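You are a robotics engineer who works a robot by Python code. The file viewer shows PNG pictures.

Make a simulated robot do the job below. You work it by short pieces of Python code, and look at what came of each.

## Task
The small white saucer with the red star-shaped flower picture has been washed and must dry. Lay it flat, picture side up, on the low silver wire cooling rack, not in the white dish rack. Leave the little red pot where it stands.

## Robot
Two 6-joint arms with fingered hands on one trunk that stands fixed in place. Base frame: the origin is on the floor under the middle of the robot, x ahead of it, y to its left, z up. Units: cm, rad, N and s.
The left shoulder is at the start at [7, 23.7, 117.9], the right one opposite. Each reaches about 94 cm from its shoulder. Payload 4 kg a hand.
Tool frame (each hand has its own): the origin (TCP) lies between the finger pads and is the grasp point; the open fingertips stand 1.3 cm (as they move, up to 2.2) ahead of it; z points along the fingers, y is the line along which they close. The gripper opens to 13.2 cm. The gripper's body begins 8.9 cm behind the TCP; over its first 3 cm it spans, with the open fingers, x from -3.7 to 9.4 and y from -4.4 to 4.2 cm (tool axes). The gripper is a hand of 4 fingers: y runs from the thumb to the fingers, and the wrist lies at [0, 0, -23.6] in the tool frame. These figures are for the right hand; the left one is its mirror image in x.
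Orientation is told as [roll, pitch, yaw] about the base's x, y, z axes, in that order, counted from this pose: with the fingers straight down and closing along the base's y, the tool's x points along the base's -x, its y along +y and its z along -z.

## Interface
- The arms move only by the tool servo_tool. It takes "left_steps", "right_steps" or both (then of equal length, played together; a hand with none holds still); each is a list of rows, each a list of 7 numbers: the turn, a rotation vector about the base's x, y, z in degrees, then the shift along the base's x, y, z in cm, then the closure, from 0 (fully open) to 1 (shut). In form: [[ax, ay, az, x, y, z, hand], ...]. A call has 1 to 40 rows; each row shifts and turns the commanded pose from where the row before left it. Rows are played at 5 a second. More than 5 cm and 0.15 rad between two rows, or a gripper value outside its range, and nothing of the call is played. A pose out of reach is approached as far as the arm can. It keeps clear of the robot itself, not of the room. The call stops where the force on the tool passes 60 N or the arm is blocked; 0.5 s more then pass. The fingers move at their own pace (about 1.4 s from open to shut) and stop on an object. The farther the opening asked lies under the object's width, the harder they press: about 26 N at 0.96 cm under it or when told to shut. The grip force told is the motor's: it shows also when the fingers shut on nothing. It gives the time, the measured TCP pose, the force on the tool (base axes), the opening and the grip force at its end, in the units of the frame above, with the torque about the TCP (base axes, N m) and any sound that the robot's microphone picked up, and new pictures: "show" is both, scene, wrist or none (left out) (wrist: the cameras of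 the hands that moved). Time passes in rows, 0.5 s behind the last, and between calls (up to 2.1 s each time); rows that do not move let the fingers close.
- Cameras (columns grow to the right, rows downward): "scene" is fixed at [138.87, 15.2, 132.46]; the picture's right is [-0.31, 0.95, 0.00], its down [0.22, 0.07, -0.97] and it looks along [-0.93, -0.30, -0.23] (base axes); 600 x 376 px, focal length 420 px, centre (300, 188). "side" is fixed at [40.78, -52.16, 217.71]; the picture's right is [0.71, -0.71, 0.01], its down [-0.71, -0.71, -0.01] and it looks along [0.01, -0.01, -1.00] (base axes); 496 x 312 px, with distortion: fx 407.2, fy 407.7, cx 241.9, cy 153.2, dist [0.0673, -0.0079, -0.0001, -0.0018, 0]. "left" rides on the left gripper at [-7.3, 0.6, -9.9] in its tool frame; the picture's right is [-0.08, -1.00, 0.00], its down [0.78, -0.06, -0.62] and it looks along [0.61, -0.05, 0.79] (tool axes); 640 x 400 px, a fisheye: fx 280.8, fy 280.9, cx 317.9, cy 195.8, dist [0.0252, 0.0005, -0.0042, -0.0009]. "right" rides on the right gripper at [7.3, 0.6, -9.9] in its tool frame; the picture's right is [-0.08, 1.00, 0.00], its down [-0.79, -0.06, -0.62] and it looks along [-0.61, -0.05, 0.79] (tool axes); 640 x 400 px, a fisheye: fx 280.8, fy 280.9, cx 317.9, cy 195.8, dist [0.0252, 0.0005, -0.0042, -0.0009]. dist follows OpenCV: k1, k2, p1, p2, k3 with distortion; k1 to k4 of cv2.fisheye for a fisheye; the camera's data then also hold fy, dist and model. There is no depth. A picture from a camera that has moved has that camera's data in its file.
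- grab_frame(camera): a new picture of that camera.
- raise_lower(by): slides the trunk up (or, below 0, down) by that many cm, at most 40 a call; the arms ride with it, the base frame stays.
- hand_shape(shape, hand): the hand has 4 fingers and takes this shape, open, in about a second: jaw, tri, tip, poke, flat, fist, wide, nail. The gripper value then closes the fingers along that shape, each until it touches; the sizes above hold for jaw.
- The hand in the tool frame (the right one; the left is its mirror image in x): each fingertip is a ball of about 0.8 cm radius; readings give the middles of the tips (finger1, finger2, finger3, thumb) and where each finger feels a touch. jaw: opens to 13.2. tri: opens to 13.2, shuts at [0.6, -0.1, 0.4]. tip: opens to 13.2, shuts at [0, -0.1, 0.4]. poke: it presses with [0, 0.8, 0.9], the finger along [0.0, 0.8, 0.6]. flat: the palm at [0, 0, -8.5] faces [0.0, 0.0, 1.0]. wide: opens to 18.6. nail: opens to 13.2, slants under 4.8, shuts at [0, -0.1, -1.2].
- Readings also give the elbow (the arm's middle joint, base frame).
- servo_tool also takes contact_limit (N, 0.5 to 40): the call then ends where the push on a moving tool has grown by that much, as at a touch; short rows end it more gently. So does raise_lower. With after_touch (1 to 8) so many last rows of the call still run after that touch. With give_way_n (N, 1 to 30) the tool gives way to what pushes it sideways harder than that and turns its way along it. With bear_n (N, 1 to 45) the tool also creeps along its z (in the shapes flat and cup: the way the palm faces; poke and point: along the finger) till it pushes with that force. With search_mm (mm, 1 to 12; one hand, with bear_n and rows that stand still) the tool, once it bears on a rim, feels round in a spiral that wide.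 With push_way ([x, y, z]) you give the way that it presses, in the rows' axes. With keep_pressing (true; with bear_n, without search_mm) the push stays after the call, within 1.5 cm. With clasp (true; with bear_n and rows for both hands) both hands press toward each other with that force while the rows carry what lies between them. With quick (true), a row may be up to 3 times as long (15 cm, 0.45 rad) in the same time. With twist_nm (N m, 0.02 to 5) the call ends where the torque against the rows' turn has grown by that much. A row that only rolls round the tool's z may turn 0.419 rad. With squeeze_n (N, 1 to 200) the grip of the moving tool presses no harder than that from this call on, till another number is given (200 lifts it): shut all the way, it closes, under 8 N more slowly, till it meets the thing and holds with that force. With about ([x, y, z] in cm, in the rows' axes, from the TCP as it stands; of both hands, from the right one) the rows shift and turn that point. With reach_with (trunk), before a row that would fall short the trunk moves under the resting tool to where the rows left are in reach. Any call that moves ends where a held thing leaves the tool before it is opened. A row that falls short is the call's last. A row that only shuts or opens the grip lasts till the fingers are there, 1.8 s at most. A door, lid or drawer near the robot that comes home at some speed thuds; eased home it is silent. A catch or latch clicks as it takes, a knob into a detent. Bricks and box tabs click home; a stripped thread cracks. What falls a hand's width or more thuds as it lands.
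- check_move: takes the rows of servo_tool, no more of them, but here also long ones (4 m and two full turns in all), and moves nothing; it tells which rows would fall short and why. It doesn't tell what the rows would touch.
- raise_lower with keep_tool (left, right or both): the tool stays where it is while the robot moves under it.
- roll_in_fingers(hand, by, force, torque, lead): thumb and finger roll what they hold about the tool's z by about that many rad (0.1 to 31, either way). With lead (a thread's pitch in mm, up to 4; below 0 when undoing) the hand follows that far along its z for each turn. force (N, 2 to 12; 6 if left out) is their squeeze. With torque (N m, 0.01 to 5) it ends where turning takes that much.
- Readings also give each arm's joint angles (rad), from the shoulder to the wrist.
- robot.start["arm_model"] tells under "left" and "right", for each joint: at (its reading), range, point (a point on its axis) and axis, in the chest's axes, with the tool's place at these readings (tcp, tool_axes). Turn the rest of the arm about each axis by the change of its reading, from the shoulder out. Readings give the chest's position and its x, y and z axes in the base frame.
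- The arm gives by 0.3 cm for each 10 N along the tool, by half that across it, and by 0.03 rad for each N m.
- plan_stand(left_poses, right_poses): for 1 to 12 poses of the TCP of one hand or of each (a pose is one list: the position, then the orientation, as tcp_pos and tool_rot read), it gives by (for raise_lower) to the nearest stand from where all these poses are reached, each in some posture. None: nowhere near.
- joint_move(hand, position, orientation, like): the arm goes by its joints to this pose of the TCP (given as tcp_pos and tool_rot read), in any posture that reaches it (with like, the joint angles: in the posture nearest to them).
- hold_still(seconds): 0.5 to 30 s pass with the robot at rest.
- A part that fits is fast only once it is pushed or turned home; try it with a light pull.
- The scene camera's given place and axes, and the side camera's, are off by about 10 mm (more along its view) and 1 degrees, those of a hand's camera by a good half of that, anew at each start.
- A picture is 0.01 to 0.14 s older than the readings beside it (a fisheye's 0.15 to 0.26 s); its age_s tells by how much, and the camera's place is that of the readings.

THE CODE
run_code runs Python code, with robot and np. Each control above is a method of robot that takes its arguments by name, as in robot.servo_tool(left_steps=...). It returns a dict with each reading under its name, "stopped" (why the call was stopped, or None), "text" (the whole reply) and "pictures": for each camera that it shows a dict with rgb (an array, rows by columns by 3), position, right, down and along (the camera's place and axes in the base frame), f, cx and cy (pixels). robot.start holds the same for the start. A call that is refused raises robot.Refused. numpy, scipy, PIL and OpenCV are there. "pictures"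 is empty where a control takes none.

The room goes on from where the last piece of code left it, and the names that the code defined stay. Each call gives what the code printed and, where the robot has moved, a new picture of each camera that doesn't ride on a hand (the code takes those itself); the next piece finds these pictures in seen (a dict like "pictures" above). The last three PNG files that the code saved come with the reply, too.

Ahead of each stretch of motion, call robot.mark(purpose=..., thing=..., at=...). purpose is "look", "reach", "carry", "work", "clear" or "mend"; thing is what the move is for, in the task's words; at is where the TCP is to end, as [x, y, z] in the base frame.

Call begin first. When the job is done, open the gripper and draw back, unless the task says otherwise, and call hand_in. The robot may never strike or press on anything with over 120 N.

Request:
begin()

```text
The code runs in /workdir/runs/start0.
t: 0.0
left_tcp_pos: [43.5, 37.03, 105.92]
left_tool_rot: [0.0, 0.0, 0.001]
left_force: [-0.1, 0.2, -0.5]
left_ft_torque: [-0.01, 0.0, 0.02]
left_width: 13.16
left_grasp_force: 0.1
left_shape: jaw
left_fingertips: [[-2.32, 7.36, 0.47], [0.03, 7.39, 0.45], [2.36, 7.4, 0.47], [-0.02, -7.57, 0.4]]
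left_joint angles: [-0.15, 2.477, 0.0, 2.091, -0.794, 1.028, -1.204]
left_elbow: [14.35, 45.82, 145.33]
right_tcp_pos: [28.4, -38.86, 117.01]
right_tool_rot: [0.001, 0.0, 0.0]
right_force: [-0.6, -0.3, 0.1]
right_ft_torque: [-0.01, 0.02, -0.01]
right_width: 13.21
right_grasp_force: 0.0
right_shape: jaw
right_fingertips: [[2.26, 7.39, 0.49], [0.02, 7.47, 0.53], [-2.3, 7.4, 0.55], [0.01, -7.54, 0.38]]
right_joint angles: [0.677, 1.848, 0.0, 2.288, -0.918, 1.909, 2.306]
right_elbow: [3.45, -58.01, 127.38]
trunk travel left (down, up): [-66.2, 27.8]
chest position: [-0.01, -0.09, 117.85]
chest axes: [[1.0, 0.0001, -0.0002], [-0.0001, 1.0, 0.0], [0.0002, 0.0, 1.0]]
at 0 s; pictures: scene, side
```

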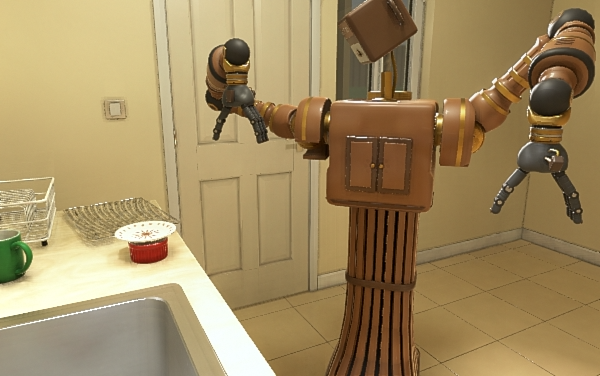

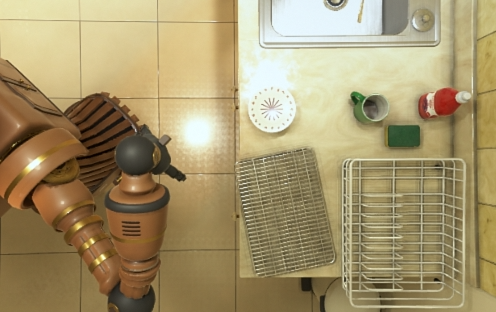

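```python
import cv2, json
from PIL import Image
print(robot.start.keys())
P=robot.start['pictures']
for k,v in P.items():
    print(k,{a:b for a,b in v.items() if a!='rgb'})
def up(img,box,s,name):
    x0,y0,x1,y1=box
    c=cv2.resize(img[y0:y1,x0:x1],None,fx=s,fy=s,interpolation=cv2.INTER_CUBIC)
    Image.fromarray(c).save(name)
up(P['scene']['rgb'],(40,180,220,290),6,'a.png')
up(P['side']['rgb'],(220,60,380,290),5,'b.png')
r=robot.grab_frame(camera='right')
print(r.keys())
print({a:b for a,b in r['pictures']['right'].items() if a!='rgb'})
Image.fromarray(r['pictures']['right']['rgb']).save('c.png')
print(robot.start['arm_model'])
```

```text
dict_keys(['stopped', 'text', 't', 'left_tcp_pos', 'left_tool_rot', 'left_force', 'left_ft_torque', 'left_width', 'left_grasp_force', 'left_shape', 'left_fingertips', 'left_joint angles', 'left_elbow', 'right_tcp_pos', 'right_tool_rot', 'right_force', 'right_ft_torque', 'right_width', 'right_grasp_force', 'right_shape', 'right_fingertips', 'right_joint angles', 'right_elbow', 'trunk travel left (down, up)', 'chest position', 'chest axes', 'pictures', 'arm_model'])
scene {'position': array([138.87,  15.2 , 132.46]), 'right': array([-0.3077,  0.9515,  0.    ]), 'down': array([ 0.2168,  0.0701, -0.9737]), 'along': array([-0.9265, -0.2996, -0.2278]), 'f': 420.4, 'cx': 300.0, 'cy': 188.0, 'age_s': 0.084}
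right {'position': array([ 21.12, -38.3 , 126.89]), 'right': array([ 0.0778,  0.997 , -0.0012]), 'down': array([ 0.7837, -0.0604,  0.6183]), 'along': array([ 0.6163, -0.049 , -0.786 ]), 'f': 280.8, 'cx': 317.9, 'cy': 195.8, 'fy': 280.9, 'dist': array([ 0.0252,  0.0005, -0.0042, -0.0009]), 'model': 'fisheye', 'age_s': 0.216}
left {'position': array([ 50.84,  37.57, 115.74]), 'right': array([ 0.0766, -0.9971,  0.002 ]), 'down': array([-0.7847, -0.059 ,  0.6171]), 'along': array([-0.6152, -0.0489, -0.7869]), 'f': 280.8, 'cx': 317.9, 'cy': 195.8, 'fy': 280.9, 'dist': array([ 0.0252,  0.0005, -0.0042, -0.0009]), 'model': 'fisheye', 'age_s': 0.169}
side {'position': array([ 40.78, -52.16, 217.71]), 'right': array([ 0.707 , -0.707 ,  0.0139]), 'down': array([-0.707 , -0.7072, -0.0059]), 'along': array([ 0.014 , -0.0057, -0.9999]), 'f': 407.2, 'cx': 241.9, 'cy': 153.2, 'fy': 407.7, 'dist': array([ 0.0673, -0.0079, -0.0001, -0.0018,  0.    ]), 'model': 'radial', 'age_s': 0.087}
dict_keys(['stopped', 'text', 'taken', 'pictures'])
{'position': array([ 21.12, -38.3 , 126.89]), 'right': array([ 0.0778,  0.997 , -0.0012]), 'down': array([ 0.7837, -0.0604,  0.6183]), 'along': array([ 0.6163, -0.049 , -0.786 ]), 'f': 280.8, 'cx': 317.9, 'cy': 195.8, 'fy': 280.9, 'dist': array([ 0.0252,  0.0005, -0.0042, -0.0009]), 'model': 'fisheye', 'age_s': 0.216}
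{'left': {'at': [-0.1508, 2.47627, 0.0, 2.09073, -0.79343, 1.0273, -1.2048], 'range': [[-1.15192, 2.96706], [-0.40143, 2.56563], [0.0, 0.0], [0.03491, 2.51327], [-2.86234, 2.86234], [-2.00713, 2.00713], [-3.00197, 3.00197]], 'point': [[6.97, 16.38, 0.03], [6.97, 23.67, 0.03], [8.24, 30.31, 8.39], [14.29, 45.79, 27.44], [24.89, 44.12, 23.67], [43.46, 36.99, 11.67], [43.46, 36.99, 6.17]], 'axis': [[0.0, -1.0, 0.0], [0.9887, 0.0, -0.15], [0.0, 0.0, 0.0], [-0.0926, 0.7868, -0.6103], [-0.7994, 0.3067, 0.5166], [0.3582, 0.9336, 0.0], [-0.0005, 0.0002, 1.0]], 'slides': [False, False, False, False, False, False, False], 'tcp': [43.47, 36.99, -11.97], 'tool_axes': [[-1.0, 0.0003, -0.0005], [0.0003, 1.0, -0.0002], [0.0005, -0.0002, -1.0]]}, 'right': {'at': [0.67771, 1.84813, 0.0, 2.28778, -0.91839, 1.90991, 2.30488], 'range': [[-1.15192, 2.96706], [-0.40143, 2.56563], [0.0, 0.0], [0.03491, 2.51327], [-2.86234, 2.86234], [-2.00713, 2.00713], [-3.00197, 3.00197]], 'point': [[6.97, -16.38, 0.03], [6.97, -23.67, 0.03], [5.13, -34.01, 2.32], [3.26, -58.14, 9.63], [12.1, -53.5, 15.06], [28.36, -38.82, 22.78], [28.36, -38.82, 17.28]], 'axis': [[0.0, -1.0, 0.0], [-0.7789, 0.0, -0.6272], [0.0, 0.0, 0.0], [-0.6032, 0.2737, 0.7491], [0.6999, 0.632, 0.3326], [-0.67, 0.7423, -0.0004], [0.0003, -0.0003, -1.0]], 'slides': [False, False, False, False, False, False, False], 'tcp': [28.37, -38.83, -0.85], 'tool_axes': [[-1.0, -0.0002, -0.0003], [-0.0002, 1.0, -0.0003], [0.0003, -0.0003, -1.0]]}}
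at 0 s; pictures: a.png, b.png, c.png
```

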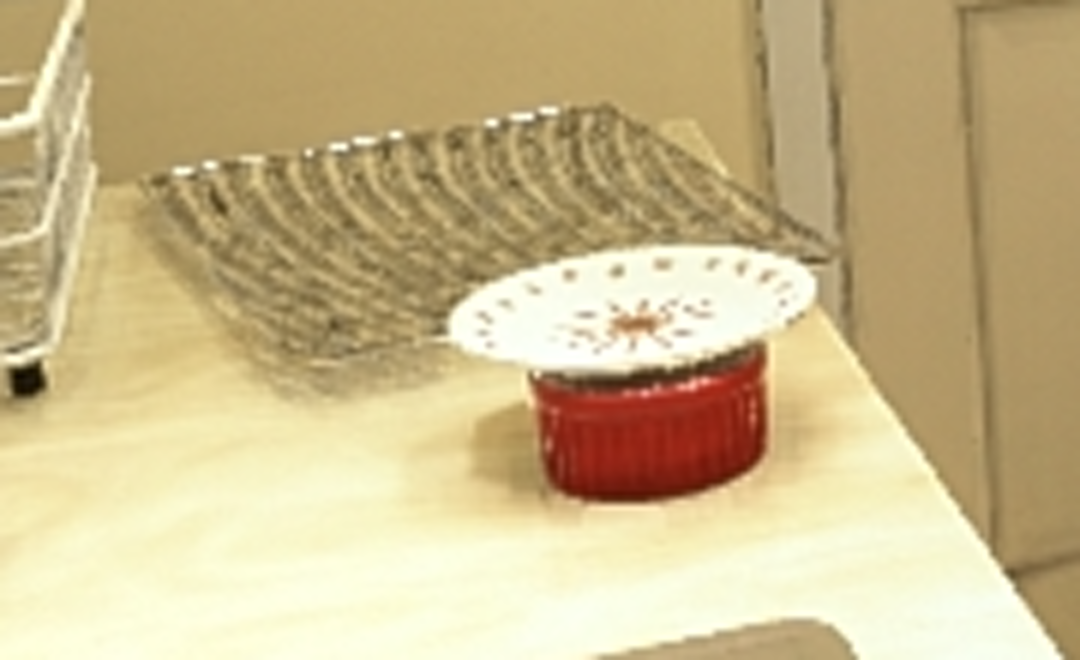

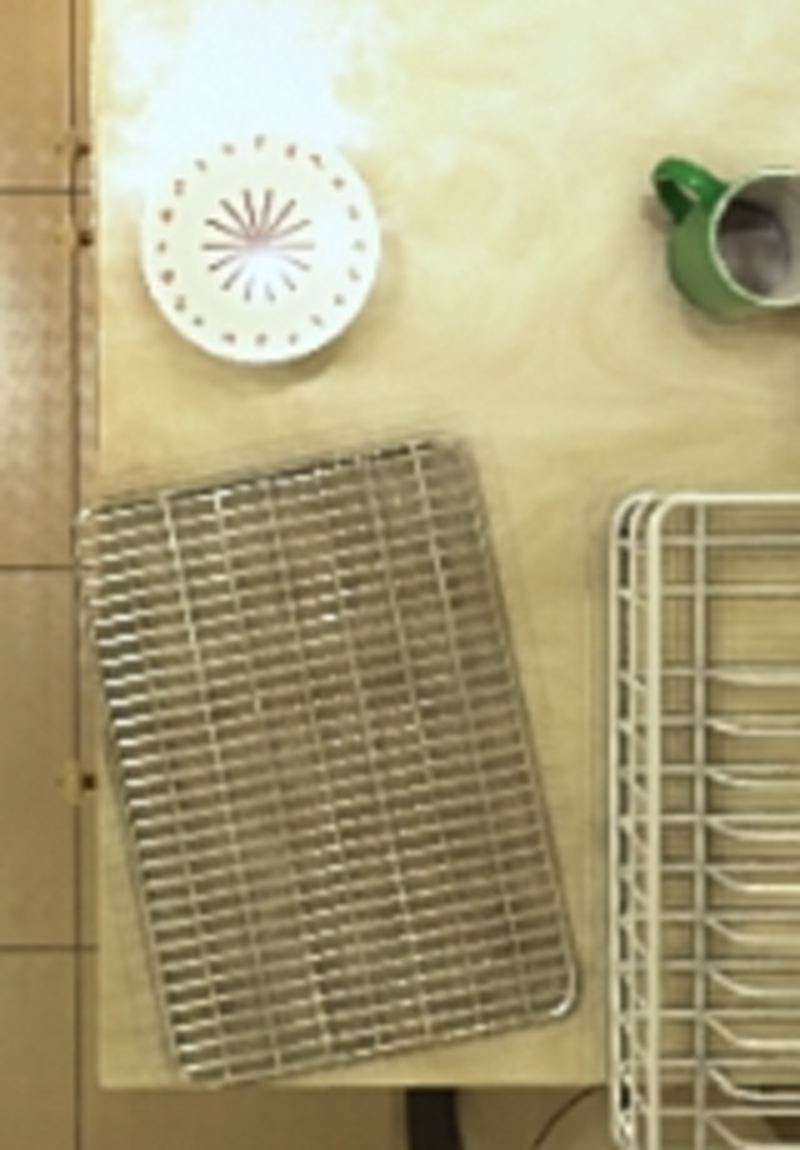

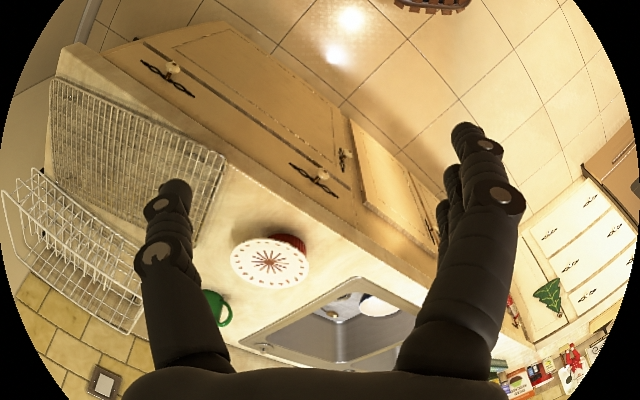

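```python
def ray(c,u,v):
    fx=c['f'];fy=c.get('fy',fx)
    K=np.array([[fx,0,c['cx']],[0,fy,c['cy']],[0,0,1.]])
    p=np.array([[[u,v]]],float)
    m=c.get('model')
    if m=='fisheye':
        xd=(u-c['cx'])/fx; yd=(v-c['cy'])/fy; td=np.hypot(xd,yd); k=c['dist']; t=td
        for _ in range(30):
            t=td/(1+k[0]*t**2+k[1]*t**4+k[2]*t**6+k[3]*t**8)
        d=np.array([np.sin(t)*xd/max(td,1e-9),np.sin(t)*yd/max(td,1e-9),np.cos(t)])
    elif m=='radial':
        q=cv2.undistortPoints(p,K,np.array(c['dist']))[0,0]; d=np.array([q[0],q[1],1])
    else: d=np.array([(u-c['cx'])/fx,(v-c['cy'])/fy,1])
    w=d[0]*np.array(c['right'])+d[1]*np.array(c['down'])+d[2]*np.array(c['along'])
    return np.array(c['position'],float), w/np.linalg.norm(w)
def proj(c,X):
    X=np.atleast_2d(X)-np.array(c['position'])
    x=X@np.array(c['right']);y=X@np.array(c['down']);z=X@np.array(c['along'])
    fx=c['f'];fy=c.get('fy',fx);m=c.get('model')
    if m=='fisheye':
        r=np.hypot(x,y);t=np.arctan2(r,z);k=c['dist']
        td=t*(1+k[0]*t**2+k[1]*t**4+k[2]*t**6+k[3]*t**8)
        a=td*x/np.maximum(r,1e-9);b=td*y/np.maximum(r,1e-9)
    elif m=='radial':
        a=x/z;b=y/z;k=c['dist'];r2=a*a+b*b
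        f=1+k[0]*r2+k[1]*r2**2+k[4]*r2**3
        a,b=a*f+2*k[2]*a*b+k[3]*(r2+2*a*a), b*f+k[2]*(r2+2*b*b)+2*k[3]*a*b
    else: a=x/z;b=y/z
    return np.stack([a*fx+c['cx'],b*fy+c['cy']],1)
def tri(rays):
    A=np.zeros((3,3));b=np.zeros(3)
    for o,d in rays:
        M=np.eye(3)-np.outer(d,d);A+=M;b+=M@o
    X=np.linalg.solve(A,b)
    return X,[np.linalg.norm((np.eye(3)-np.outer(d,d))@(X-o)) for o,d in rays]
def onz(c,u,v,z):
    o,d=ray(c,u,v);return o+d*(z-o[2])/d[2]
R0=r['pictures']['right']
up(R0['rgb'],(200,200,340,310),7,'a.png')
up(R0['rgb'],(20,30,260,270),4,'b.png')
up(P['side']['rgb'],(240,78,305,143),14,'c.png')
sc=P['scene'];sd=P['side']
print(tri([ray(sc,40+637/6-.5,180+322/6-.5),ray(sd,220+258/5-.5,60+245/5-.5),ray(R0,268,261.5)]))
```

```text
(array([ 57.78433072, -49.88226215,  98.01133049]), [np.float64(0.7325848668296925), np.float64(0.2536744898201961), np.float64(0.6009891004904242)])
at 0 s; pictures: a.png, b.png, c.png
```

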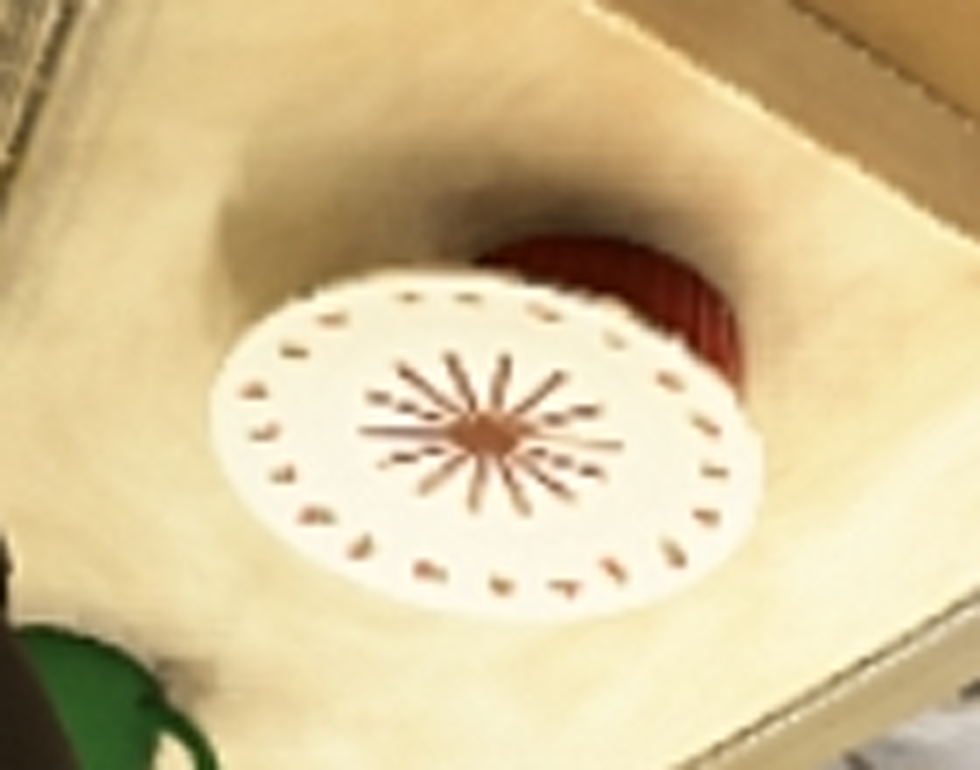

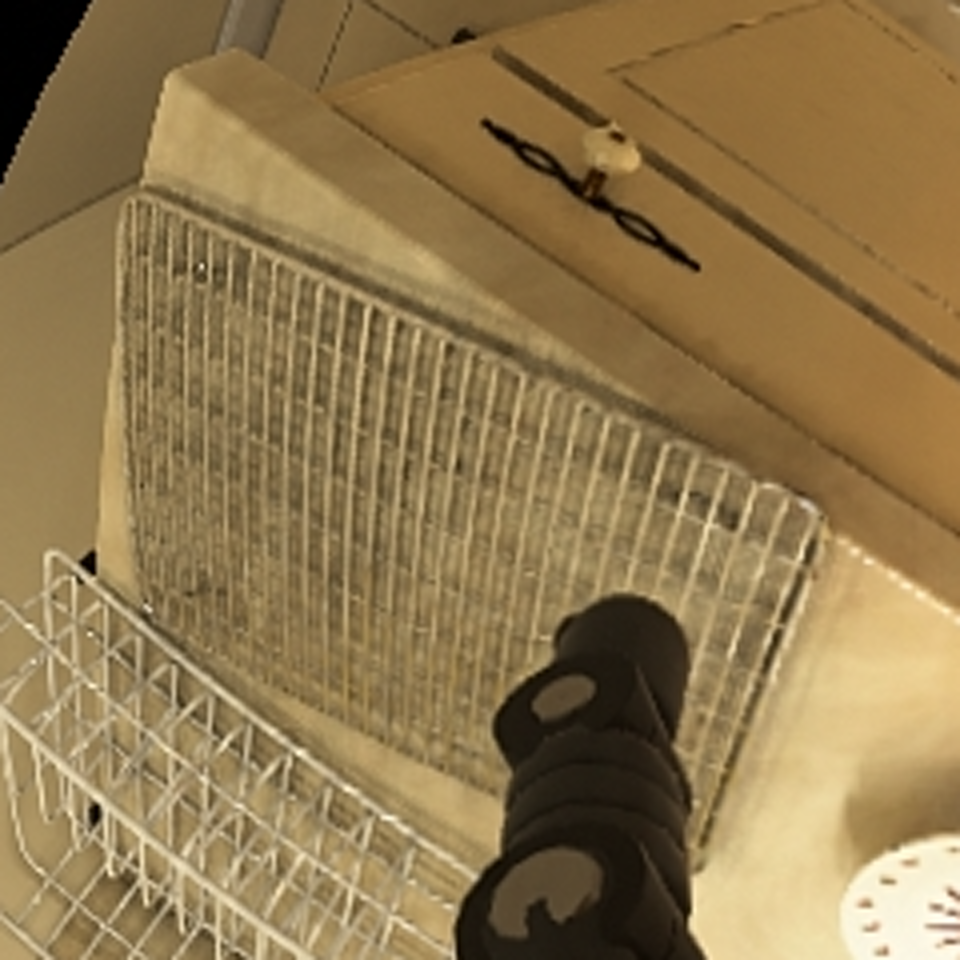

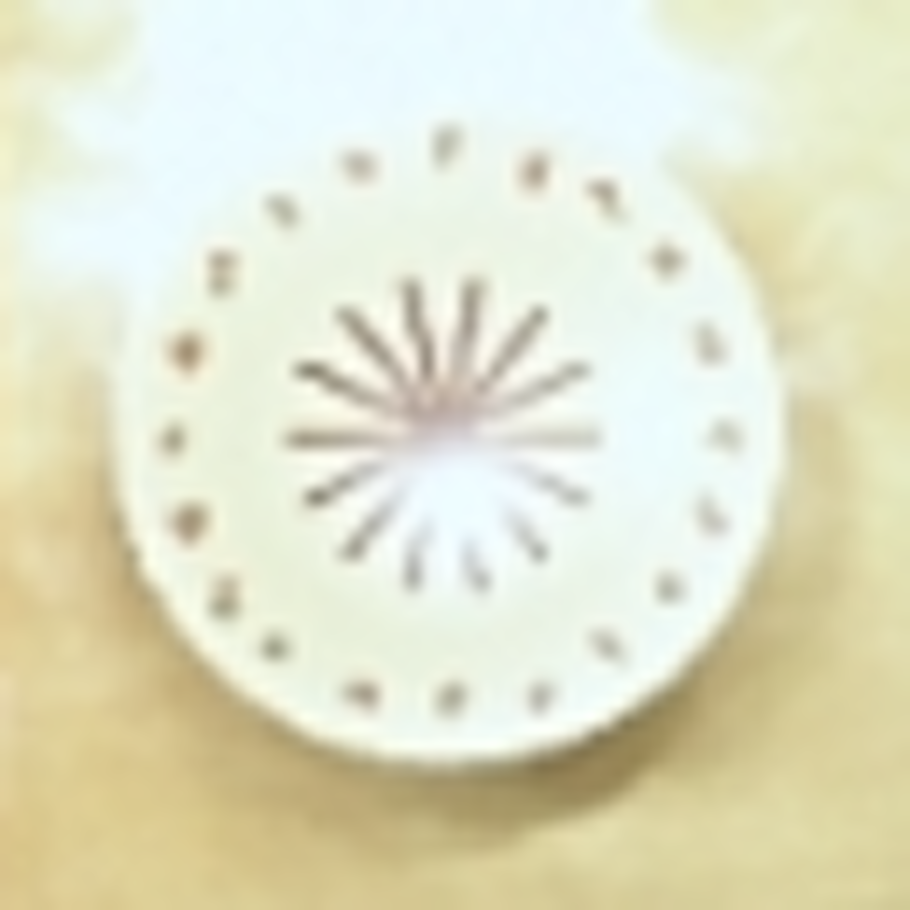

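```python
from scipy.optimize import least_squares
# rim points
ps=np.array([(447,325),(470,290),(520,268),(600,250),(700,243),(780,255),(817,285),(790,322),(720,352),(620,372),(530,368),(470,352)])
ps=np.stack([40+(ps[:,0]+.5)/6-.5,180+(ps[:,1]+.5)/6-.5],1)
pd=np.array([(110,440),(130,550),(200,670),(300,740),(450,766),(600,728),(720,630),(787,450),(760,300),(700,210),(125,330)])
pd=np.stack([240+(pd[:,0]+.5)/14-.5,78+(pd[:,1]+.5)/14-.5],1)
pr=np.array([(210,410),(235,345),(300,298),(420,268),(520,277),(620,308),(700,360),(765,470),(740,555),(660,605),(540,622),(400,600),(290,540),(230,475)])
pr=np.stack([200+(pr[:,0]+.5)/7-.5,200+(pr[:,1]+.5)/7-.5],1)
def circ(p,n=720):
    t=np.linspace(0,2*np.pi,n,endpoint=False)
    a,b=(p[4],p[5]) if len(p)>4 else (0,0)
    x=p[3]*np.cos(t);y=p[3]*np.sin(t)
    return np.stack([p[0]+x,p[1]+y,p[2]+a*x+b*y],1)
def dist(c,p,pts):
    q=proj(c,circ(p,3000)); d=np.linalg.norm(pts[:,None]-q[None],axis=2); i=d.argmin(1)
    tg=q[(i+1)%len(q)]-q[i-1]; tg/=np.linalg.norm(tg,axis=1)[:,None]
    e=pts-q[i]; return e[:,0]*tg[:,1]-e[:,1]*tg[:,0]
def res(p):
    return np.concatenate([dist(sc,p[:6],ps-p[6:8]),dist(sd,p[:6],pd-p[8:10]),dist(R0,p[:6],pr-p[10:12]),p[6:10]/8*.3,p[10:12]/3.5*.3])
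s=least_squares(res,[57.8,-49.9,99,7,0,0,0,0,0,0,0,0]);print(s.x.round(3),np.abs(s.fun).max())
# rack corners
cs={'near_left':((835,252),(76,510),(826,512)),'near_right':((608,103),(183,1088),(126,192)),'far_right':((135,180),(586,1010),(146,618)),'far_left':((305,365),(466,430),(700,870))}
for k,(a,b,c) in cs.items():
    rs=[ray(sc,40+(a[0]+.5)/6-.5,180+(a[1]+.5)/6-.5),ray(sd,220+(b[0]+.5)/5-.5,60+(b[1]+.5)/5-.5),ray(R0,20+(c[0]+.5)/4-.5,30+(c[1]+.5)/4-.5)]
    X,e=tri(rs);print(k,X.round(1),np.round(e,1))
print('counter corner',tri([ray(sc,40+693/6,180+120/6),ray(sd,220+100/5,60+1087/5),ray(R0,20+168/4,30+72/4)]))
up(sc['rgb'],(470,120,600,240),7,'a.png')
up(sc['rgb'],(195,60,285,160),8,'b.png')
Image.fromarray(P['left']['rgb']).save('c.png')
```

```text
[ 5.9050e+01 -5.1979e+01  9.6502e+01  7.1290e+00 -2.0000e-03 -1.7000e-02
  7.4030e+00 -1.1455e+01 -7.7320e+00 -3.2610e+00  1.1677e+01  3.5130e+00] 1.0009002183008588
near_left [ 39.2 -53.1  95. ] [0.8 0.1 0.9]
near_right [ 20.1 -81.4  94.7] [1.2 1.  2. ]
far_right [ 40.2 -95.4  94.2] [1.4 0.9 2. ]
far_left [ 59.  -66.2  94.1] [1.1 0.5 1.4]
counter corner (array([ 16.30607005, -78.37537462,  92.9917442 ]), [np.float64(1.0913058133797593), np.float64(1.0809333662879204), np.float64(1.8849624770602962)])
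at 0 s; pictures: a.png, b.png, c.png
```

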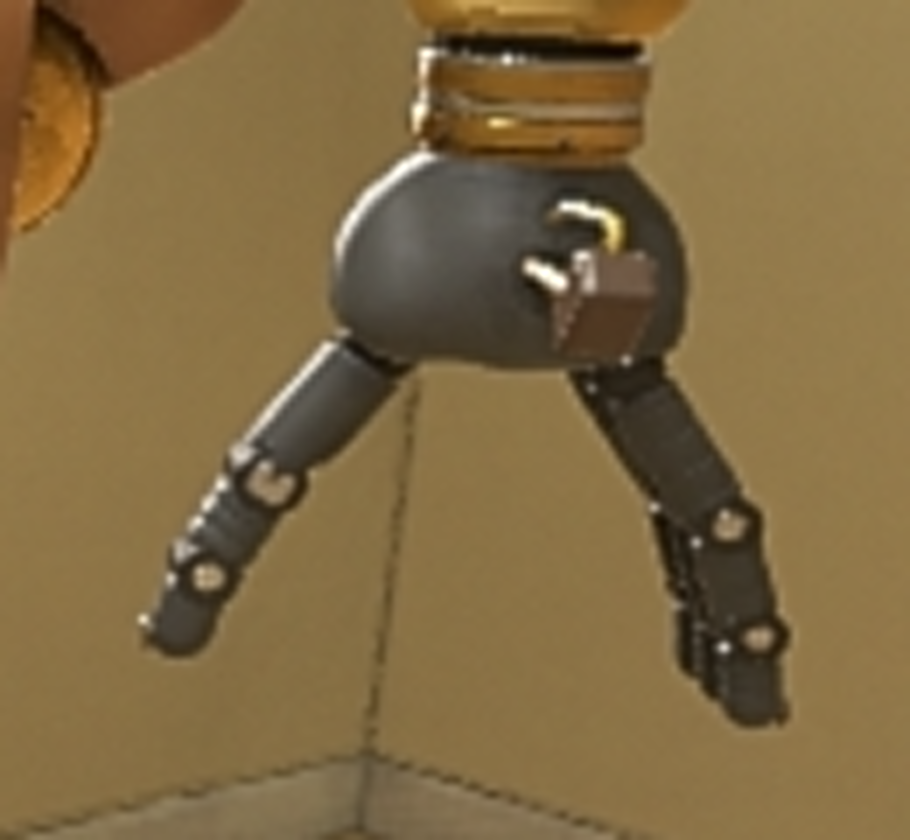

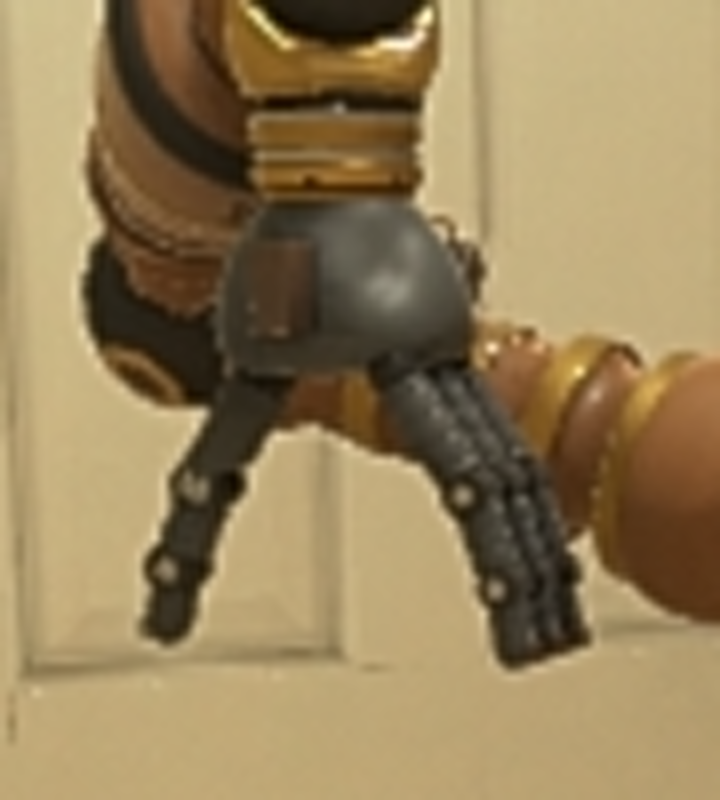

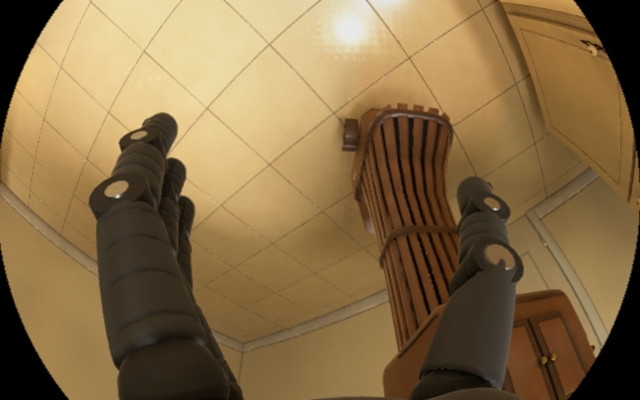

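```python
from scipy.spatial.transform import Rotation as Rot
def adj(c,e):
    # e: shift (right,down,along), rot vec (camera axes, rad)
    B=np.stack([c['right'],c['down'],c['along']],1).astype(float)
    U,_,Vt=np.linalg.svd(B);B=U@Vt
    B2=B@Rot.from_rotvec(e[3:6]).as_matrix()
    d=dict(c);d['position']=np.array(c['position'])+B@e[:3];d['right'],d['down'],d['along']=B2.T
    return d
def toolR(rpy): return Rot.from_euler('xyz',rpy).as_matrix()@np.diag([-1.,1,-1])
def tipsW(r,h): return np.array(r[h+'_tcp_pos'])+np.array(r[h+'_fingertips'])@toolR(r[h+'_tool_rot']).T
S=robot.start
def draw(c,pts,box,s,name,rad=None,extra=None):
    x0,y0,x1,y1=box
    im=cv2.resize(c['rgb'][y0:y1,x0:x1],None,fx=s,fy=s,interpolation=cv2.INTER_CUBIC).copy()
    for X in np.atleast_2d(pts):
        q=(proj(c,X)[0]-[x0,y0]+.5)*s-.5
        cv2.circle(im,tuple(int(round(v)) for v in q),2,(0,255,255),-1)
        if rad:
            o=X-c['position'];o/=np.linalg.norm(o);a=np.cross(o,[.3,.5,.8]);a/=np.linalg.norm(a);b=np.cross(o,a)
            t=np.linspace(0,6.283,40)[:,None]
            qq=(proj(c,X+rad*(np.cos(t)*a+np.sin(t)*b))-[x0,y0]+.5)*s-.5
            cv2.polylines(im,[qq.round().astype(np.int32)],True,(0,255,0),1)
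    if extra is not None:
        for E in extra:
            qq=(proj(c,E)-[x0,y0]+.5)*s-.5
            cv2.polylines(im,[qq.round().astype(np.int32)],True,(0,0,255),1)
    Image.fromarray(im).save(name)
draw(sc,tipsW(S,'right'),(195,80,285,160),10,'a.png',0.8)
draw(R0,tipsW(S,'right'),(120,100,540,300),3,'b.png',0.8)
draw(sd,tipsW(S,'right'),(110,120,200,200),10,'c.png',0.8)
print(robot.check_move(right_steps=[[0,0,0,29.6,-11.1,-10,0],[0,0,0,0,0,-8,0],[0,0,0,0,0,5,0],[0,0,0,-18.4,-24,0,0],[0,0,0,0,0,-9,0]])['text'])
```

```text
right hand would fall short: row 5 (row 5: the arm can't take that pose from this posture; short by 9.0 cm and 0.0 rad; the last pose is in reach with the trunk moved by -10.0 cm; with reach_with the robot looks for a place from which the rows are in reach)
right fingertips at the last pose, as now bent (base frame): [[37.3, -66.5, 94.5], [39.6, -66.5, 94.5], [41.9, -66.5, 94.5], [39.6, -81.4, 94.6]]
at 0 s; pictures: scene, side, a.png, b.png, c.png
```

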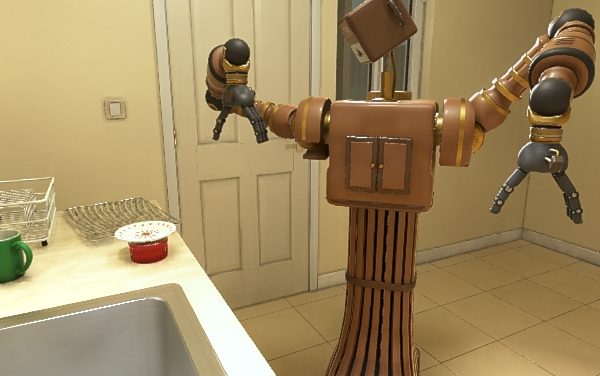

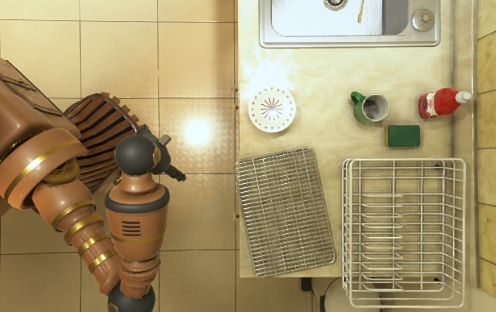

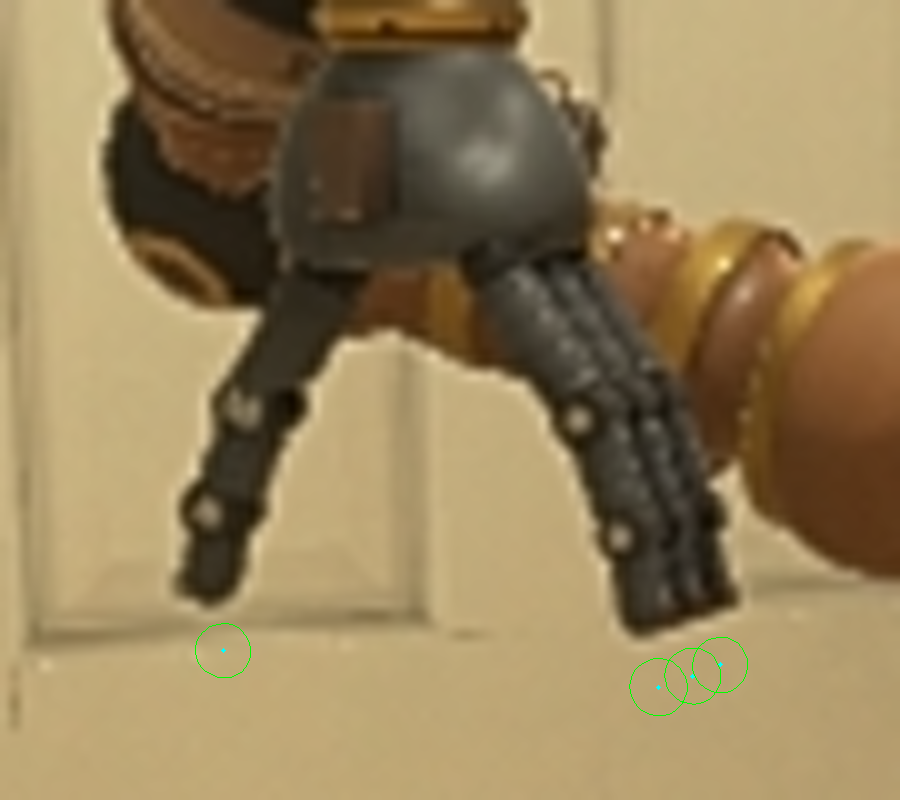

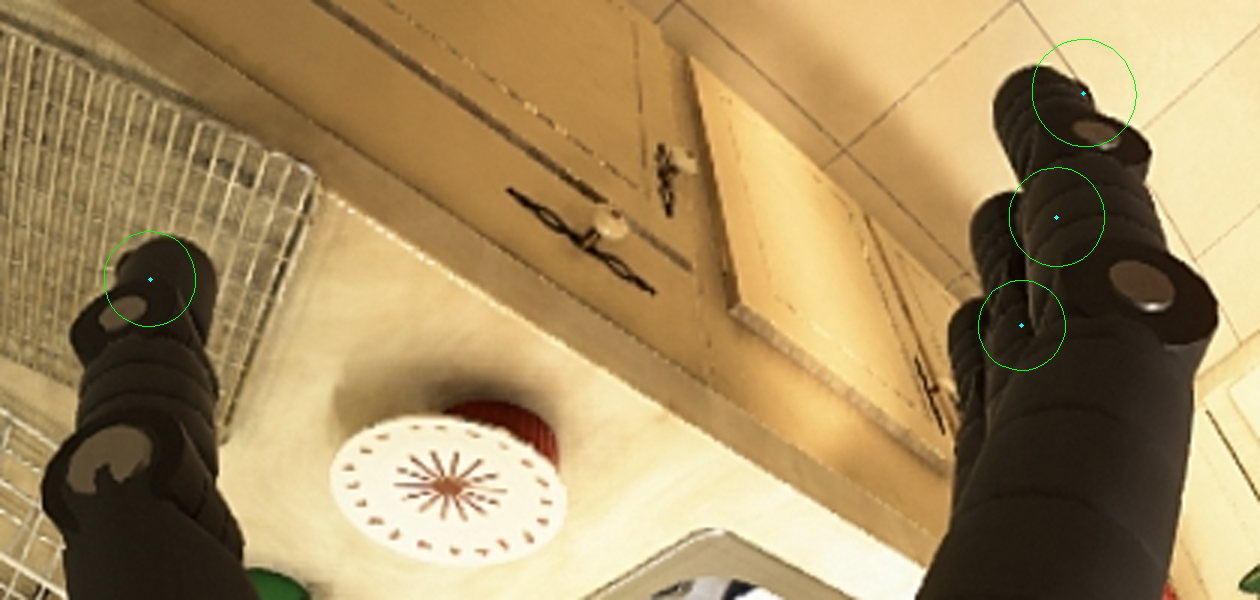

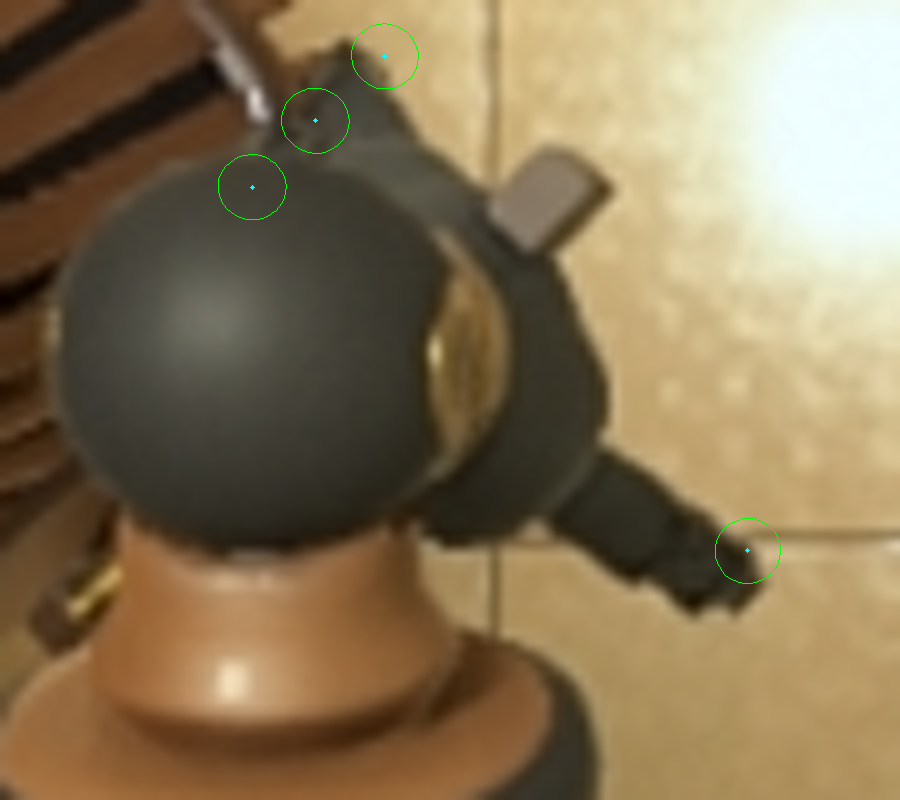

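```python
AM=S['arm_model']['right']
def fk(q,chest):
    Rm=np.eye(3);t=np.zeros(3);el=None
    for i in range(7):
        ax=np.array(AM['axis'][i]);p=np.array(AM['point'][i])
        if i==3: el=Rm@p+t
        if np.linalg.norm(ax)<.5: continue
        Ri=Rot.from_rotvec(ax/np.linalg.norm(ax)*(q[i]-AM['at'][i])).as_matrix()
        t=t+Rm@(p-Ri@p);Rm=Rm@Ri
    return Rm@np.array(AM['tcp'])+t+chest, Rm@np.array(AM['tool_axes']).T, el+chest
idx=[0,1,3,4,5,6]
def ik(pos,Rt,q0,chest):
    def f(x):
        q=np.zeros(7);q[idx]=x;p,Rm,_=fk(q,chest)
        return np.concatenate([p-pos,30*Rot.from_matrix(Rm@Rt.T).as_rotvec()])
    s=least_squares(f,np.array(q0)[idx]);q=np.zeros(7);q[idx]=s.x
    return q,np.abs(s.fun).max()
print(np.array(AM['range']).T)
way=[np.array(x,float) for x in [(28.4,-38.9,117),(58,-50.5,106),(58,-50.5,96.5),(58,-50.5,101),(39.6,-74,100),(39.6,-74,93.5),(39.6,-74,108)]]
for dz in (0,-5,-10,-15):
    ch=np.array([0,-.09,117.85+dz]);q=np.array(AM['at']);print('trunk',dz)
    for a,b in zip(way[:-1],way[1:]):
        for t in np.linspace(0,1,6)[1:]:
            q,e=ik(a+(b-a)*t,toolR([0,0,0]),q,ch)
        print(b,q.round(2),round(e,2),fk(q,ch)[2].round(0))
```

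```text
[[-1.15192 -0.40143  0.       0.03491 -2.86234 -2.00713 -3.00197]
 [ 2.96706  2.56563  0.       2.51327  2.86234  2.00713  3.00197]]
trunk 0
[ 58.  -50.5 106. ] [-0.6   2.53  0.    1.34 -0.54  1.17  1.43] 0.0 [ 26. -44. 140.]
[ 58.  -50.5  96.5] [-0.74  2.5   0.    1.4  -0.56  0.98  1.45] 0.0 [ 29. -45. 137.]
[ 58.  -50.5 101. ] [-0.66  2.51  0.    1.38 -0.56  1.07  1.44] 0.0 [ 27. -45. 139.]
[ 39.6 -74.  100. ] [ 0.17  1.57  0.    1.21 -1.63  1.75  1.21] 0.57 [ 10. -60. 118.]
[ 39.6 -74.   93.5] [-0.02  1.57  0.    1.21 -1.56  1.57  1.21] 0.81 [ 10. -60. 118.]
[ 39.6 -74.  108. ] [ 0.71  1.36  0.    1.19 -2.06  2.15  1.12] 0.0 [ 14. -59. 114.]
trunk -5
[ 58.  -50.5 106. ] [-0.55  2.56  0.    1.27 -0.51  1.28  1.4 ] 0.0 [ 25. -43. 137.]
[ 58.  -50.5  96.5] [-0.66  2.51  0.    1.38 -0.56  1.08  1.44] 0.0 [ 27. -45. 134.]
[ 58.  -50.5 101. ] [-0.6   2.53  0.    1.34 -0.54  1.17  1.43] 0.0 [ 26. -44. 135.]
[ 39.6 -74.  100. ] [ 0.23  1.63  0.    1.23 -1.59  1.81  1.22] 0.0 [ 10. -60. 116.]
[ 39.6 -74.   93.5] [ 0.13  1.57  0.    1.21 -1.61  1.71  1.21] 0.68 [ 10. -60. 113.]
[ 39.6 -74.  108. ] [-0.01  1.94  0.    1.11 -1.23  1.72  1.14] 0.0 [ 10. -57. 126.]
trunk -10
[ 58.  -50.5 106. ] [-0.52  2.6   0.    1.18 -0.48  1.39  1.37] 0.0 [ 25. -42. 133.]
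[ 58.  -50.5  96.5] [-0.59  2.54  0.    1.33 -0.54  1.18  1.42] 0.0 [ 26. -44. 131.]
[ 58.  -50.5 101. ] [-0.55  2.56  0.    1.27 -0.51  1.28  1.4 ] 0.0 [ 25. -43. 132.]
[ 39.6 -74.  100. ] [ 0.04  1.85  0.    1.16 -1.33  1.72  1.17] 0.0 [ 10. -58. 118.]
[ 39.6 -74.   93.5] [ 0.28  1.57  0.    1.22 -1.67  1.83  1.21] 0.17 [ 10. -60. 109.]
[ 39.6 -74.  108. ] [-0.1   2.06  0.    1.   -1.1   1.74  1.07] 0.0 [ 12. -55. 124.]
trunk -15
[ 58.  -50.5 106. ] [-0.51  2.64  0.    1.06 -0.44  1.52  1.33] 0.0 [ 25. -41. 129.]
[ 58.  -50.5  96.5] [-0.54  2.57  0.    1.27 -0.51  1.29  1.4 ] 0.0 [ 25. -43. 127.]
[ 58.  -50.5 101. ] [-0.52  2.6   0.    1.18 -0.48  1.39  1.37] 0.0 [ 25. -42. 128.]
[ 39.6 -74.  100. ] [-0.05  1.99  0.    1.07 -1.18  1.72  1.11] 0.0 [ 11. -57. 117.]
[ 39.6 -74.   93.5] [ 0.07  1.8   0.    1.18 -1.38  1.73  1.19] 0.0 [  9. -59. 111.]
[ 39.6 -74.  108. ] [-0.19  2.17  0.    0.84 -0.98  1.8   0.97] 0.0 [ 14. -53. 122.]
at 0 s; pictures: none, as the robot has not moved
```

```python
draw(sc,tipsW(S,'left'),(480,160,600,240),9,'a.png',0.8)
fr=[robot.grab_frame(camera='scene')['pictures']['scene']['rgb'].astype(float) for _ in range(4)]
avg=np.mean(fr,0).astype(np.uint8)
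up(avg,(105,210,190,275),13,'b.png')
up(avg,(50,185,200,255),8,'c.png')
```

```text
at 0 s; pictures: a.png, b.png, c.png
```

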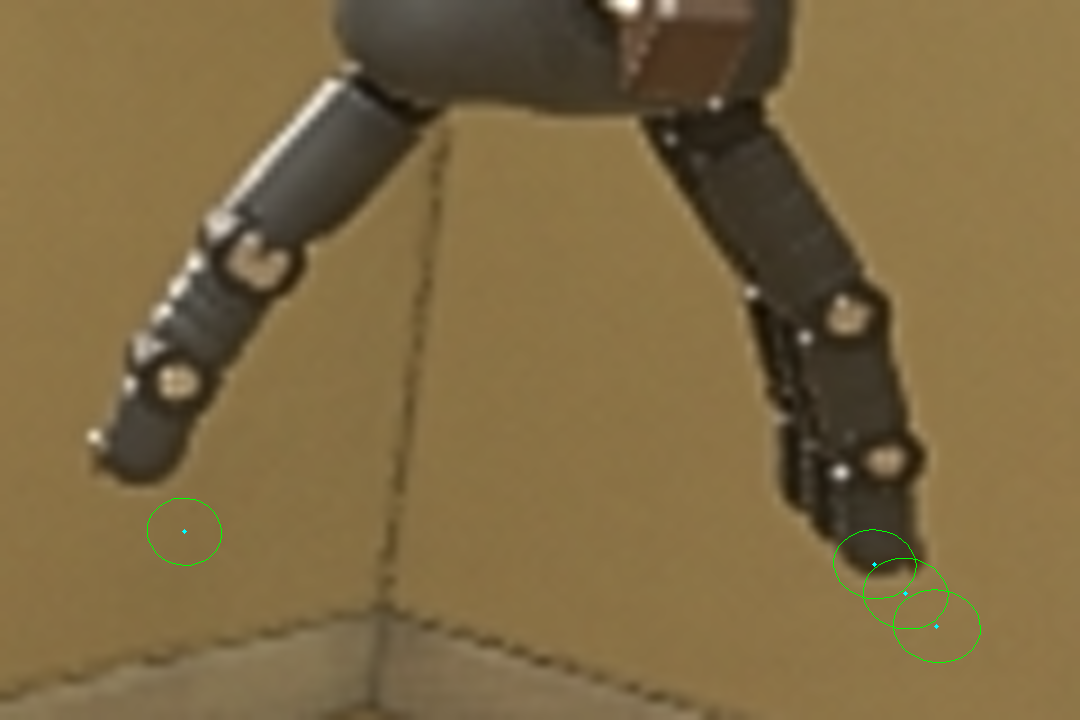

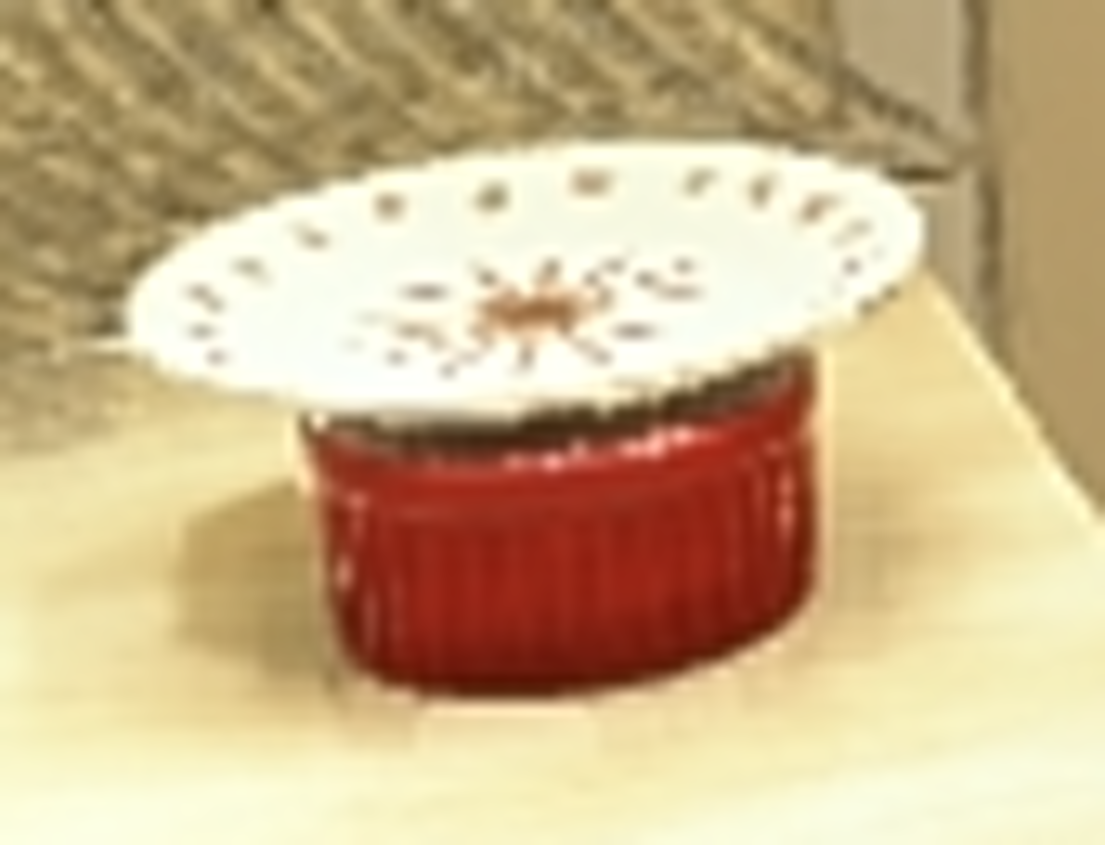

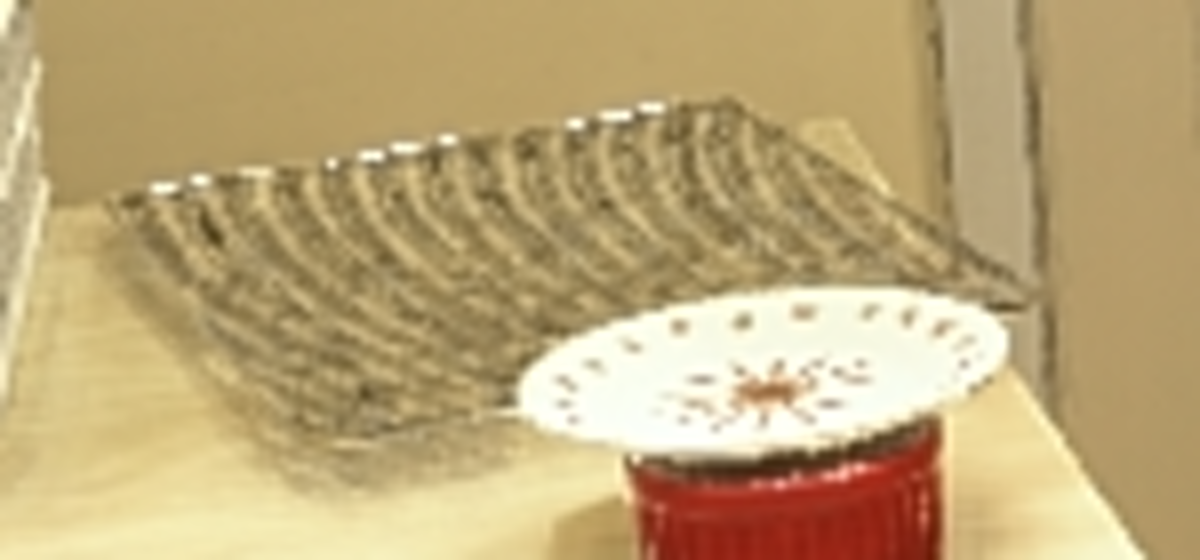

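```python
def px(p,x0,y0,s): return np.array([x0,y0])+(np.array(p,float)+.5)/s-.5
tr=tipsW(S,'right');tl=tipsW(S,'left')
anch=[('sc',tr[3],px((209,577),195,80,10)),('sc',tr[2],px((645,609),195,80,10)),('sc',tr[0],px((708,586),195,80,10)),
      ('sc',tl[3],px((141,449),480,160,9)),('sc',tl[0],px((880,538),480,160,9)),
      ('sd',tr[3],px((725,576),110,120,10)),('sd',tr[2],px((348,80),110,120,10)),
      ('R',tr[3],px((170,283),120,100,3)),('R',tr[0],px((1043,116),120,100,3)),('R',tr[1],px((1014,238),120,100,3)),('R',tr[2],px((989,338),120,100,3))]
ps=px([(126,320),(150,272),(220,228),(350,180),(500,150),(680,139),(820,150),(900,185),(925,235),(890,285),(800,328),(660,375),(500,402),(350,405),(220,388),(150,360)],105,210,13)
pts={'star':(px((530,311),105,210,13),px((445,438),240,78,14),px((486,435),200,200,7)),
     'cc':(px((848,120),50,185,8),px((100,1087),220,60,5),px((168,72),20,30,4))}
for k,(a,b,c) in cs.items(): pts[k]=(px(a,40,180,6),px(b,220,60,5),px(c,20,30,4))
names=list(pts)
potb=px([(335,640),(370,680),(450,697),(550,697),(660,680),(760,645),(810,600)],105,210,13)
pott=px([(305,425),(350,452),(450,465),(560,458),(680,432),(770,398),(812,360)],105,210,13)
potbR=px([(478,260),(520,240),(580,233),(650,250),(710,290),(738,335)],200,200,7)
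def unpack(p):
    return adj(sc,p[0:6]),adj(sd,p[6:12]),adj(R0,p[12:18]),p[18:24],p[24:24+3*len(names)].reshape(-1,3),p[24+3*len(names):]
def res(p):
    a,b,c,ci,X,pot=unpack(p);C={'sc':a,'sd':b,'R':c};out=[]
    for n,P3,uv in anch: out.append((proj(C[n],P3)[0]-uv)/(1.5 if n=='R' else .7))
    out+= [dist(a,ci,ps)/.5,dist(b,ci,pd)/.5,dist(c,ci,pr)/.5]
    for i,n in enumerate(names):
        w=.5 if n=='star' else (1 if n=='cc' else 2.)
        for cam,uv in zip((a,b,c),pts[n]): out.append((proj(cam,X[i])[0]-uv)/w)
    out.append((X[0,:2]-ci[:2])/.1)
    out.append(dist(a,[pot[0],pot[1],X[1,2],pot[2]],potb)/.7);out.append(dist(c,[pot[0],pot[1],X[1,2],pot[2]],potbR)/.7)
    out.append(dist(a,[pot[0],pot[1],pot[3],pot[4]],pott)/.7)
    out.append((X[2:,2]-X[2:,2].mean())/.1)
    sg=np.array([.8,.8,1.5,.017,.017,.017])
    out+= [p[0:6]/sg,p[6:12]/sg,p[12:18]/sg/.55,ci[4:6]/.03]
    return np.concatenate(out)
X0=np.array([tri([ray(c_,*uv) for c_,uv in zip((sc,sd,R0),pts[n])])[0] for n in names])
p0=np.concatenate([np.zeros(18),[58,-50.5,97,7.1,0,0],X0.ravel(),[58,-50,4.2,96,4.6]])
s=least_squares(res,p0,x_scale='jac');p=s.x
scA,sdA,RA,ci,X,pot=unpack(p);E0=p[:18].copy()
np.set_printoptions(suppress=True,precision=3)
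print(p[:18].reshape(3,6),ci,dict(zip(names,X.round(2))),pot,np.sqrt(np.mean(s.fun**2)),sep='\n')
print('sd',np.sqrt(np.diag(np.linalg.inv(s.jac.T@s.jac)))[18:30])
rc=X[2:].mean(0);print('rack centre',rc)
draw(dict(scA,rgb=avg),X,(105,210,190,275),13,'a.png',extra=[circ(ci),circ([pot[0],pot[1],X[1,2],pot[2]]),circ([pot[0],pot[1],pot[3],pot[4]])])
```

```text
[[ 0.198  0.315 -1.059 -0.017  0.002  0.001]
 [ 0.136 -0.121  0.587  0.003  0.004  0.008]
 [ 0.326 -0.07  -1.037  0.007 -0.009 -0.01 ]]
[ 58.832 -49.884  97.414   7.134  -0.003   0.006]
{'star': array([ 58.84, -49.98,  96.45]), 'cc': array([ 15.96, -79.04,  91.47]), 'near_left': array([ 39.54, -53.5 ,  92.74]), 'near_right': array([ 19.8 , -82.48,  92.76]), 'far_right': array([ 40.39, -96.43,  92.75]), 'far_left': array([ 59.57, -66.69,  92.73])}
[ 60.745 -48.135   4.15   96.152   4.529]
0.4725650615195551
sd [0.168 0.161 0.176 0.032 0.006 0.007 0.18  0.168 0.197 0.292 0.325 0.202]
rack centre [ 39.826 -74.774  92.746]
at 0 s; pictures: a.png
```

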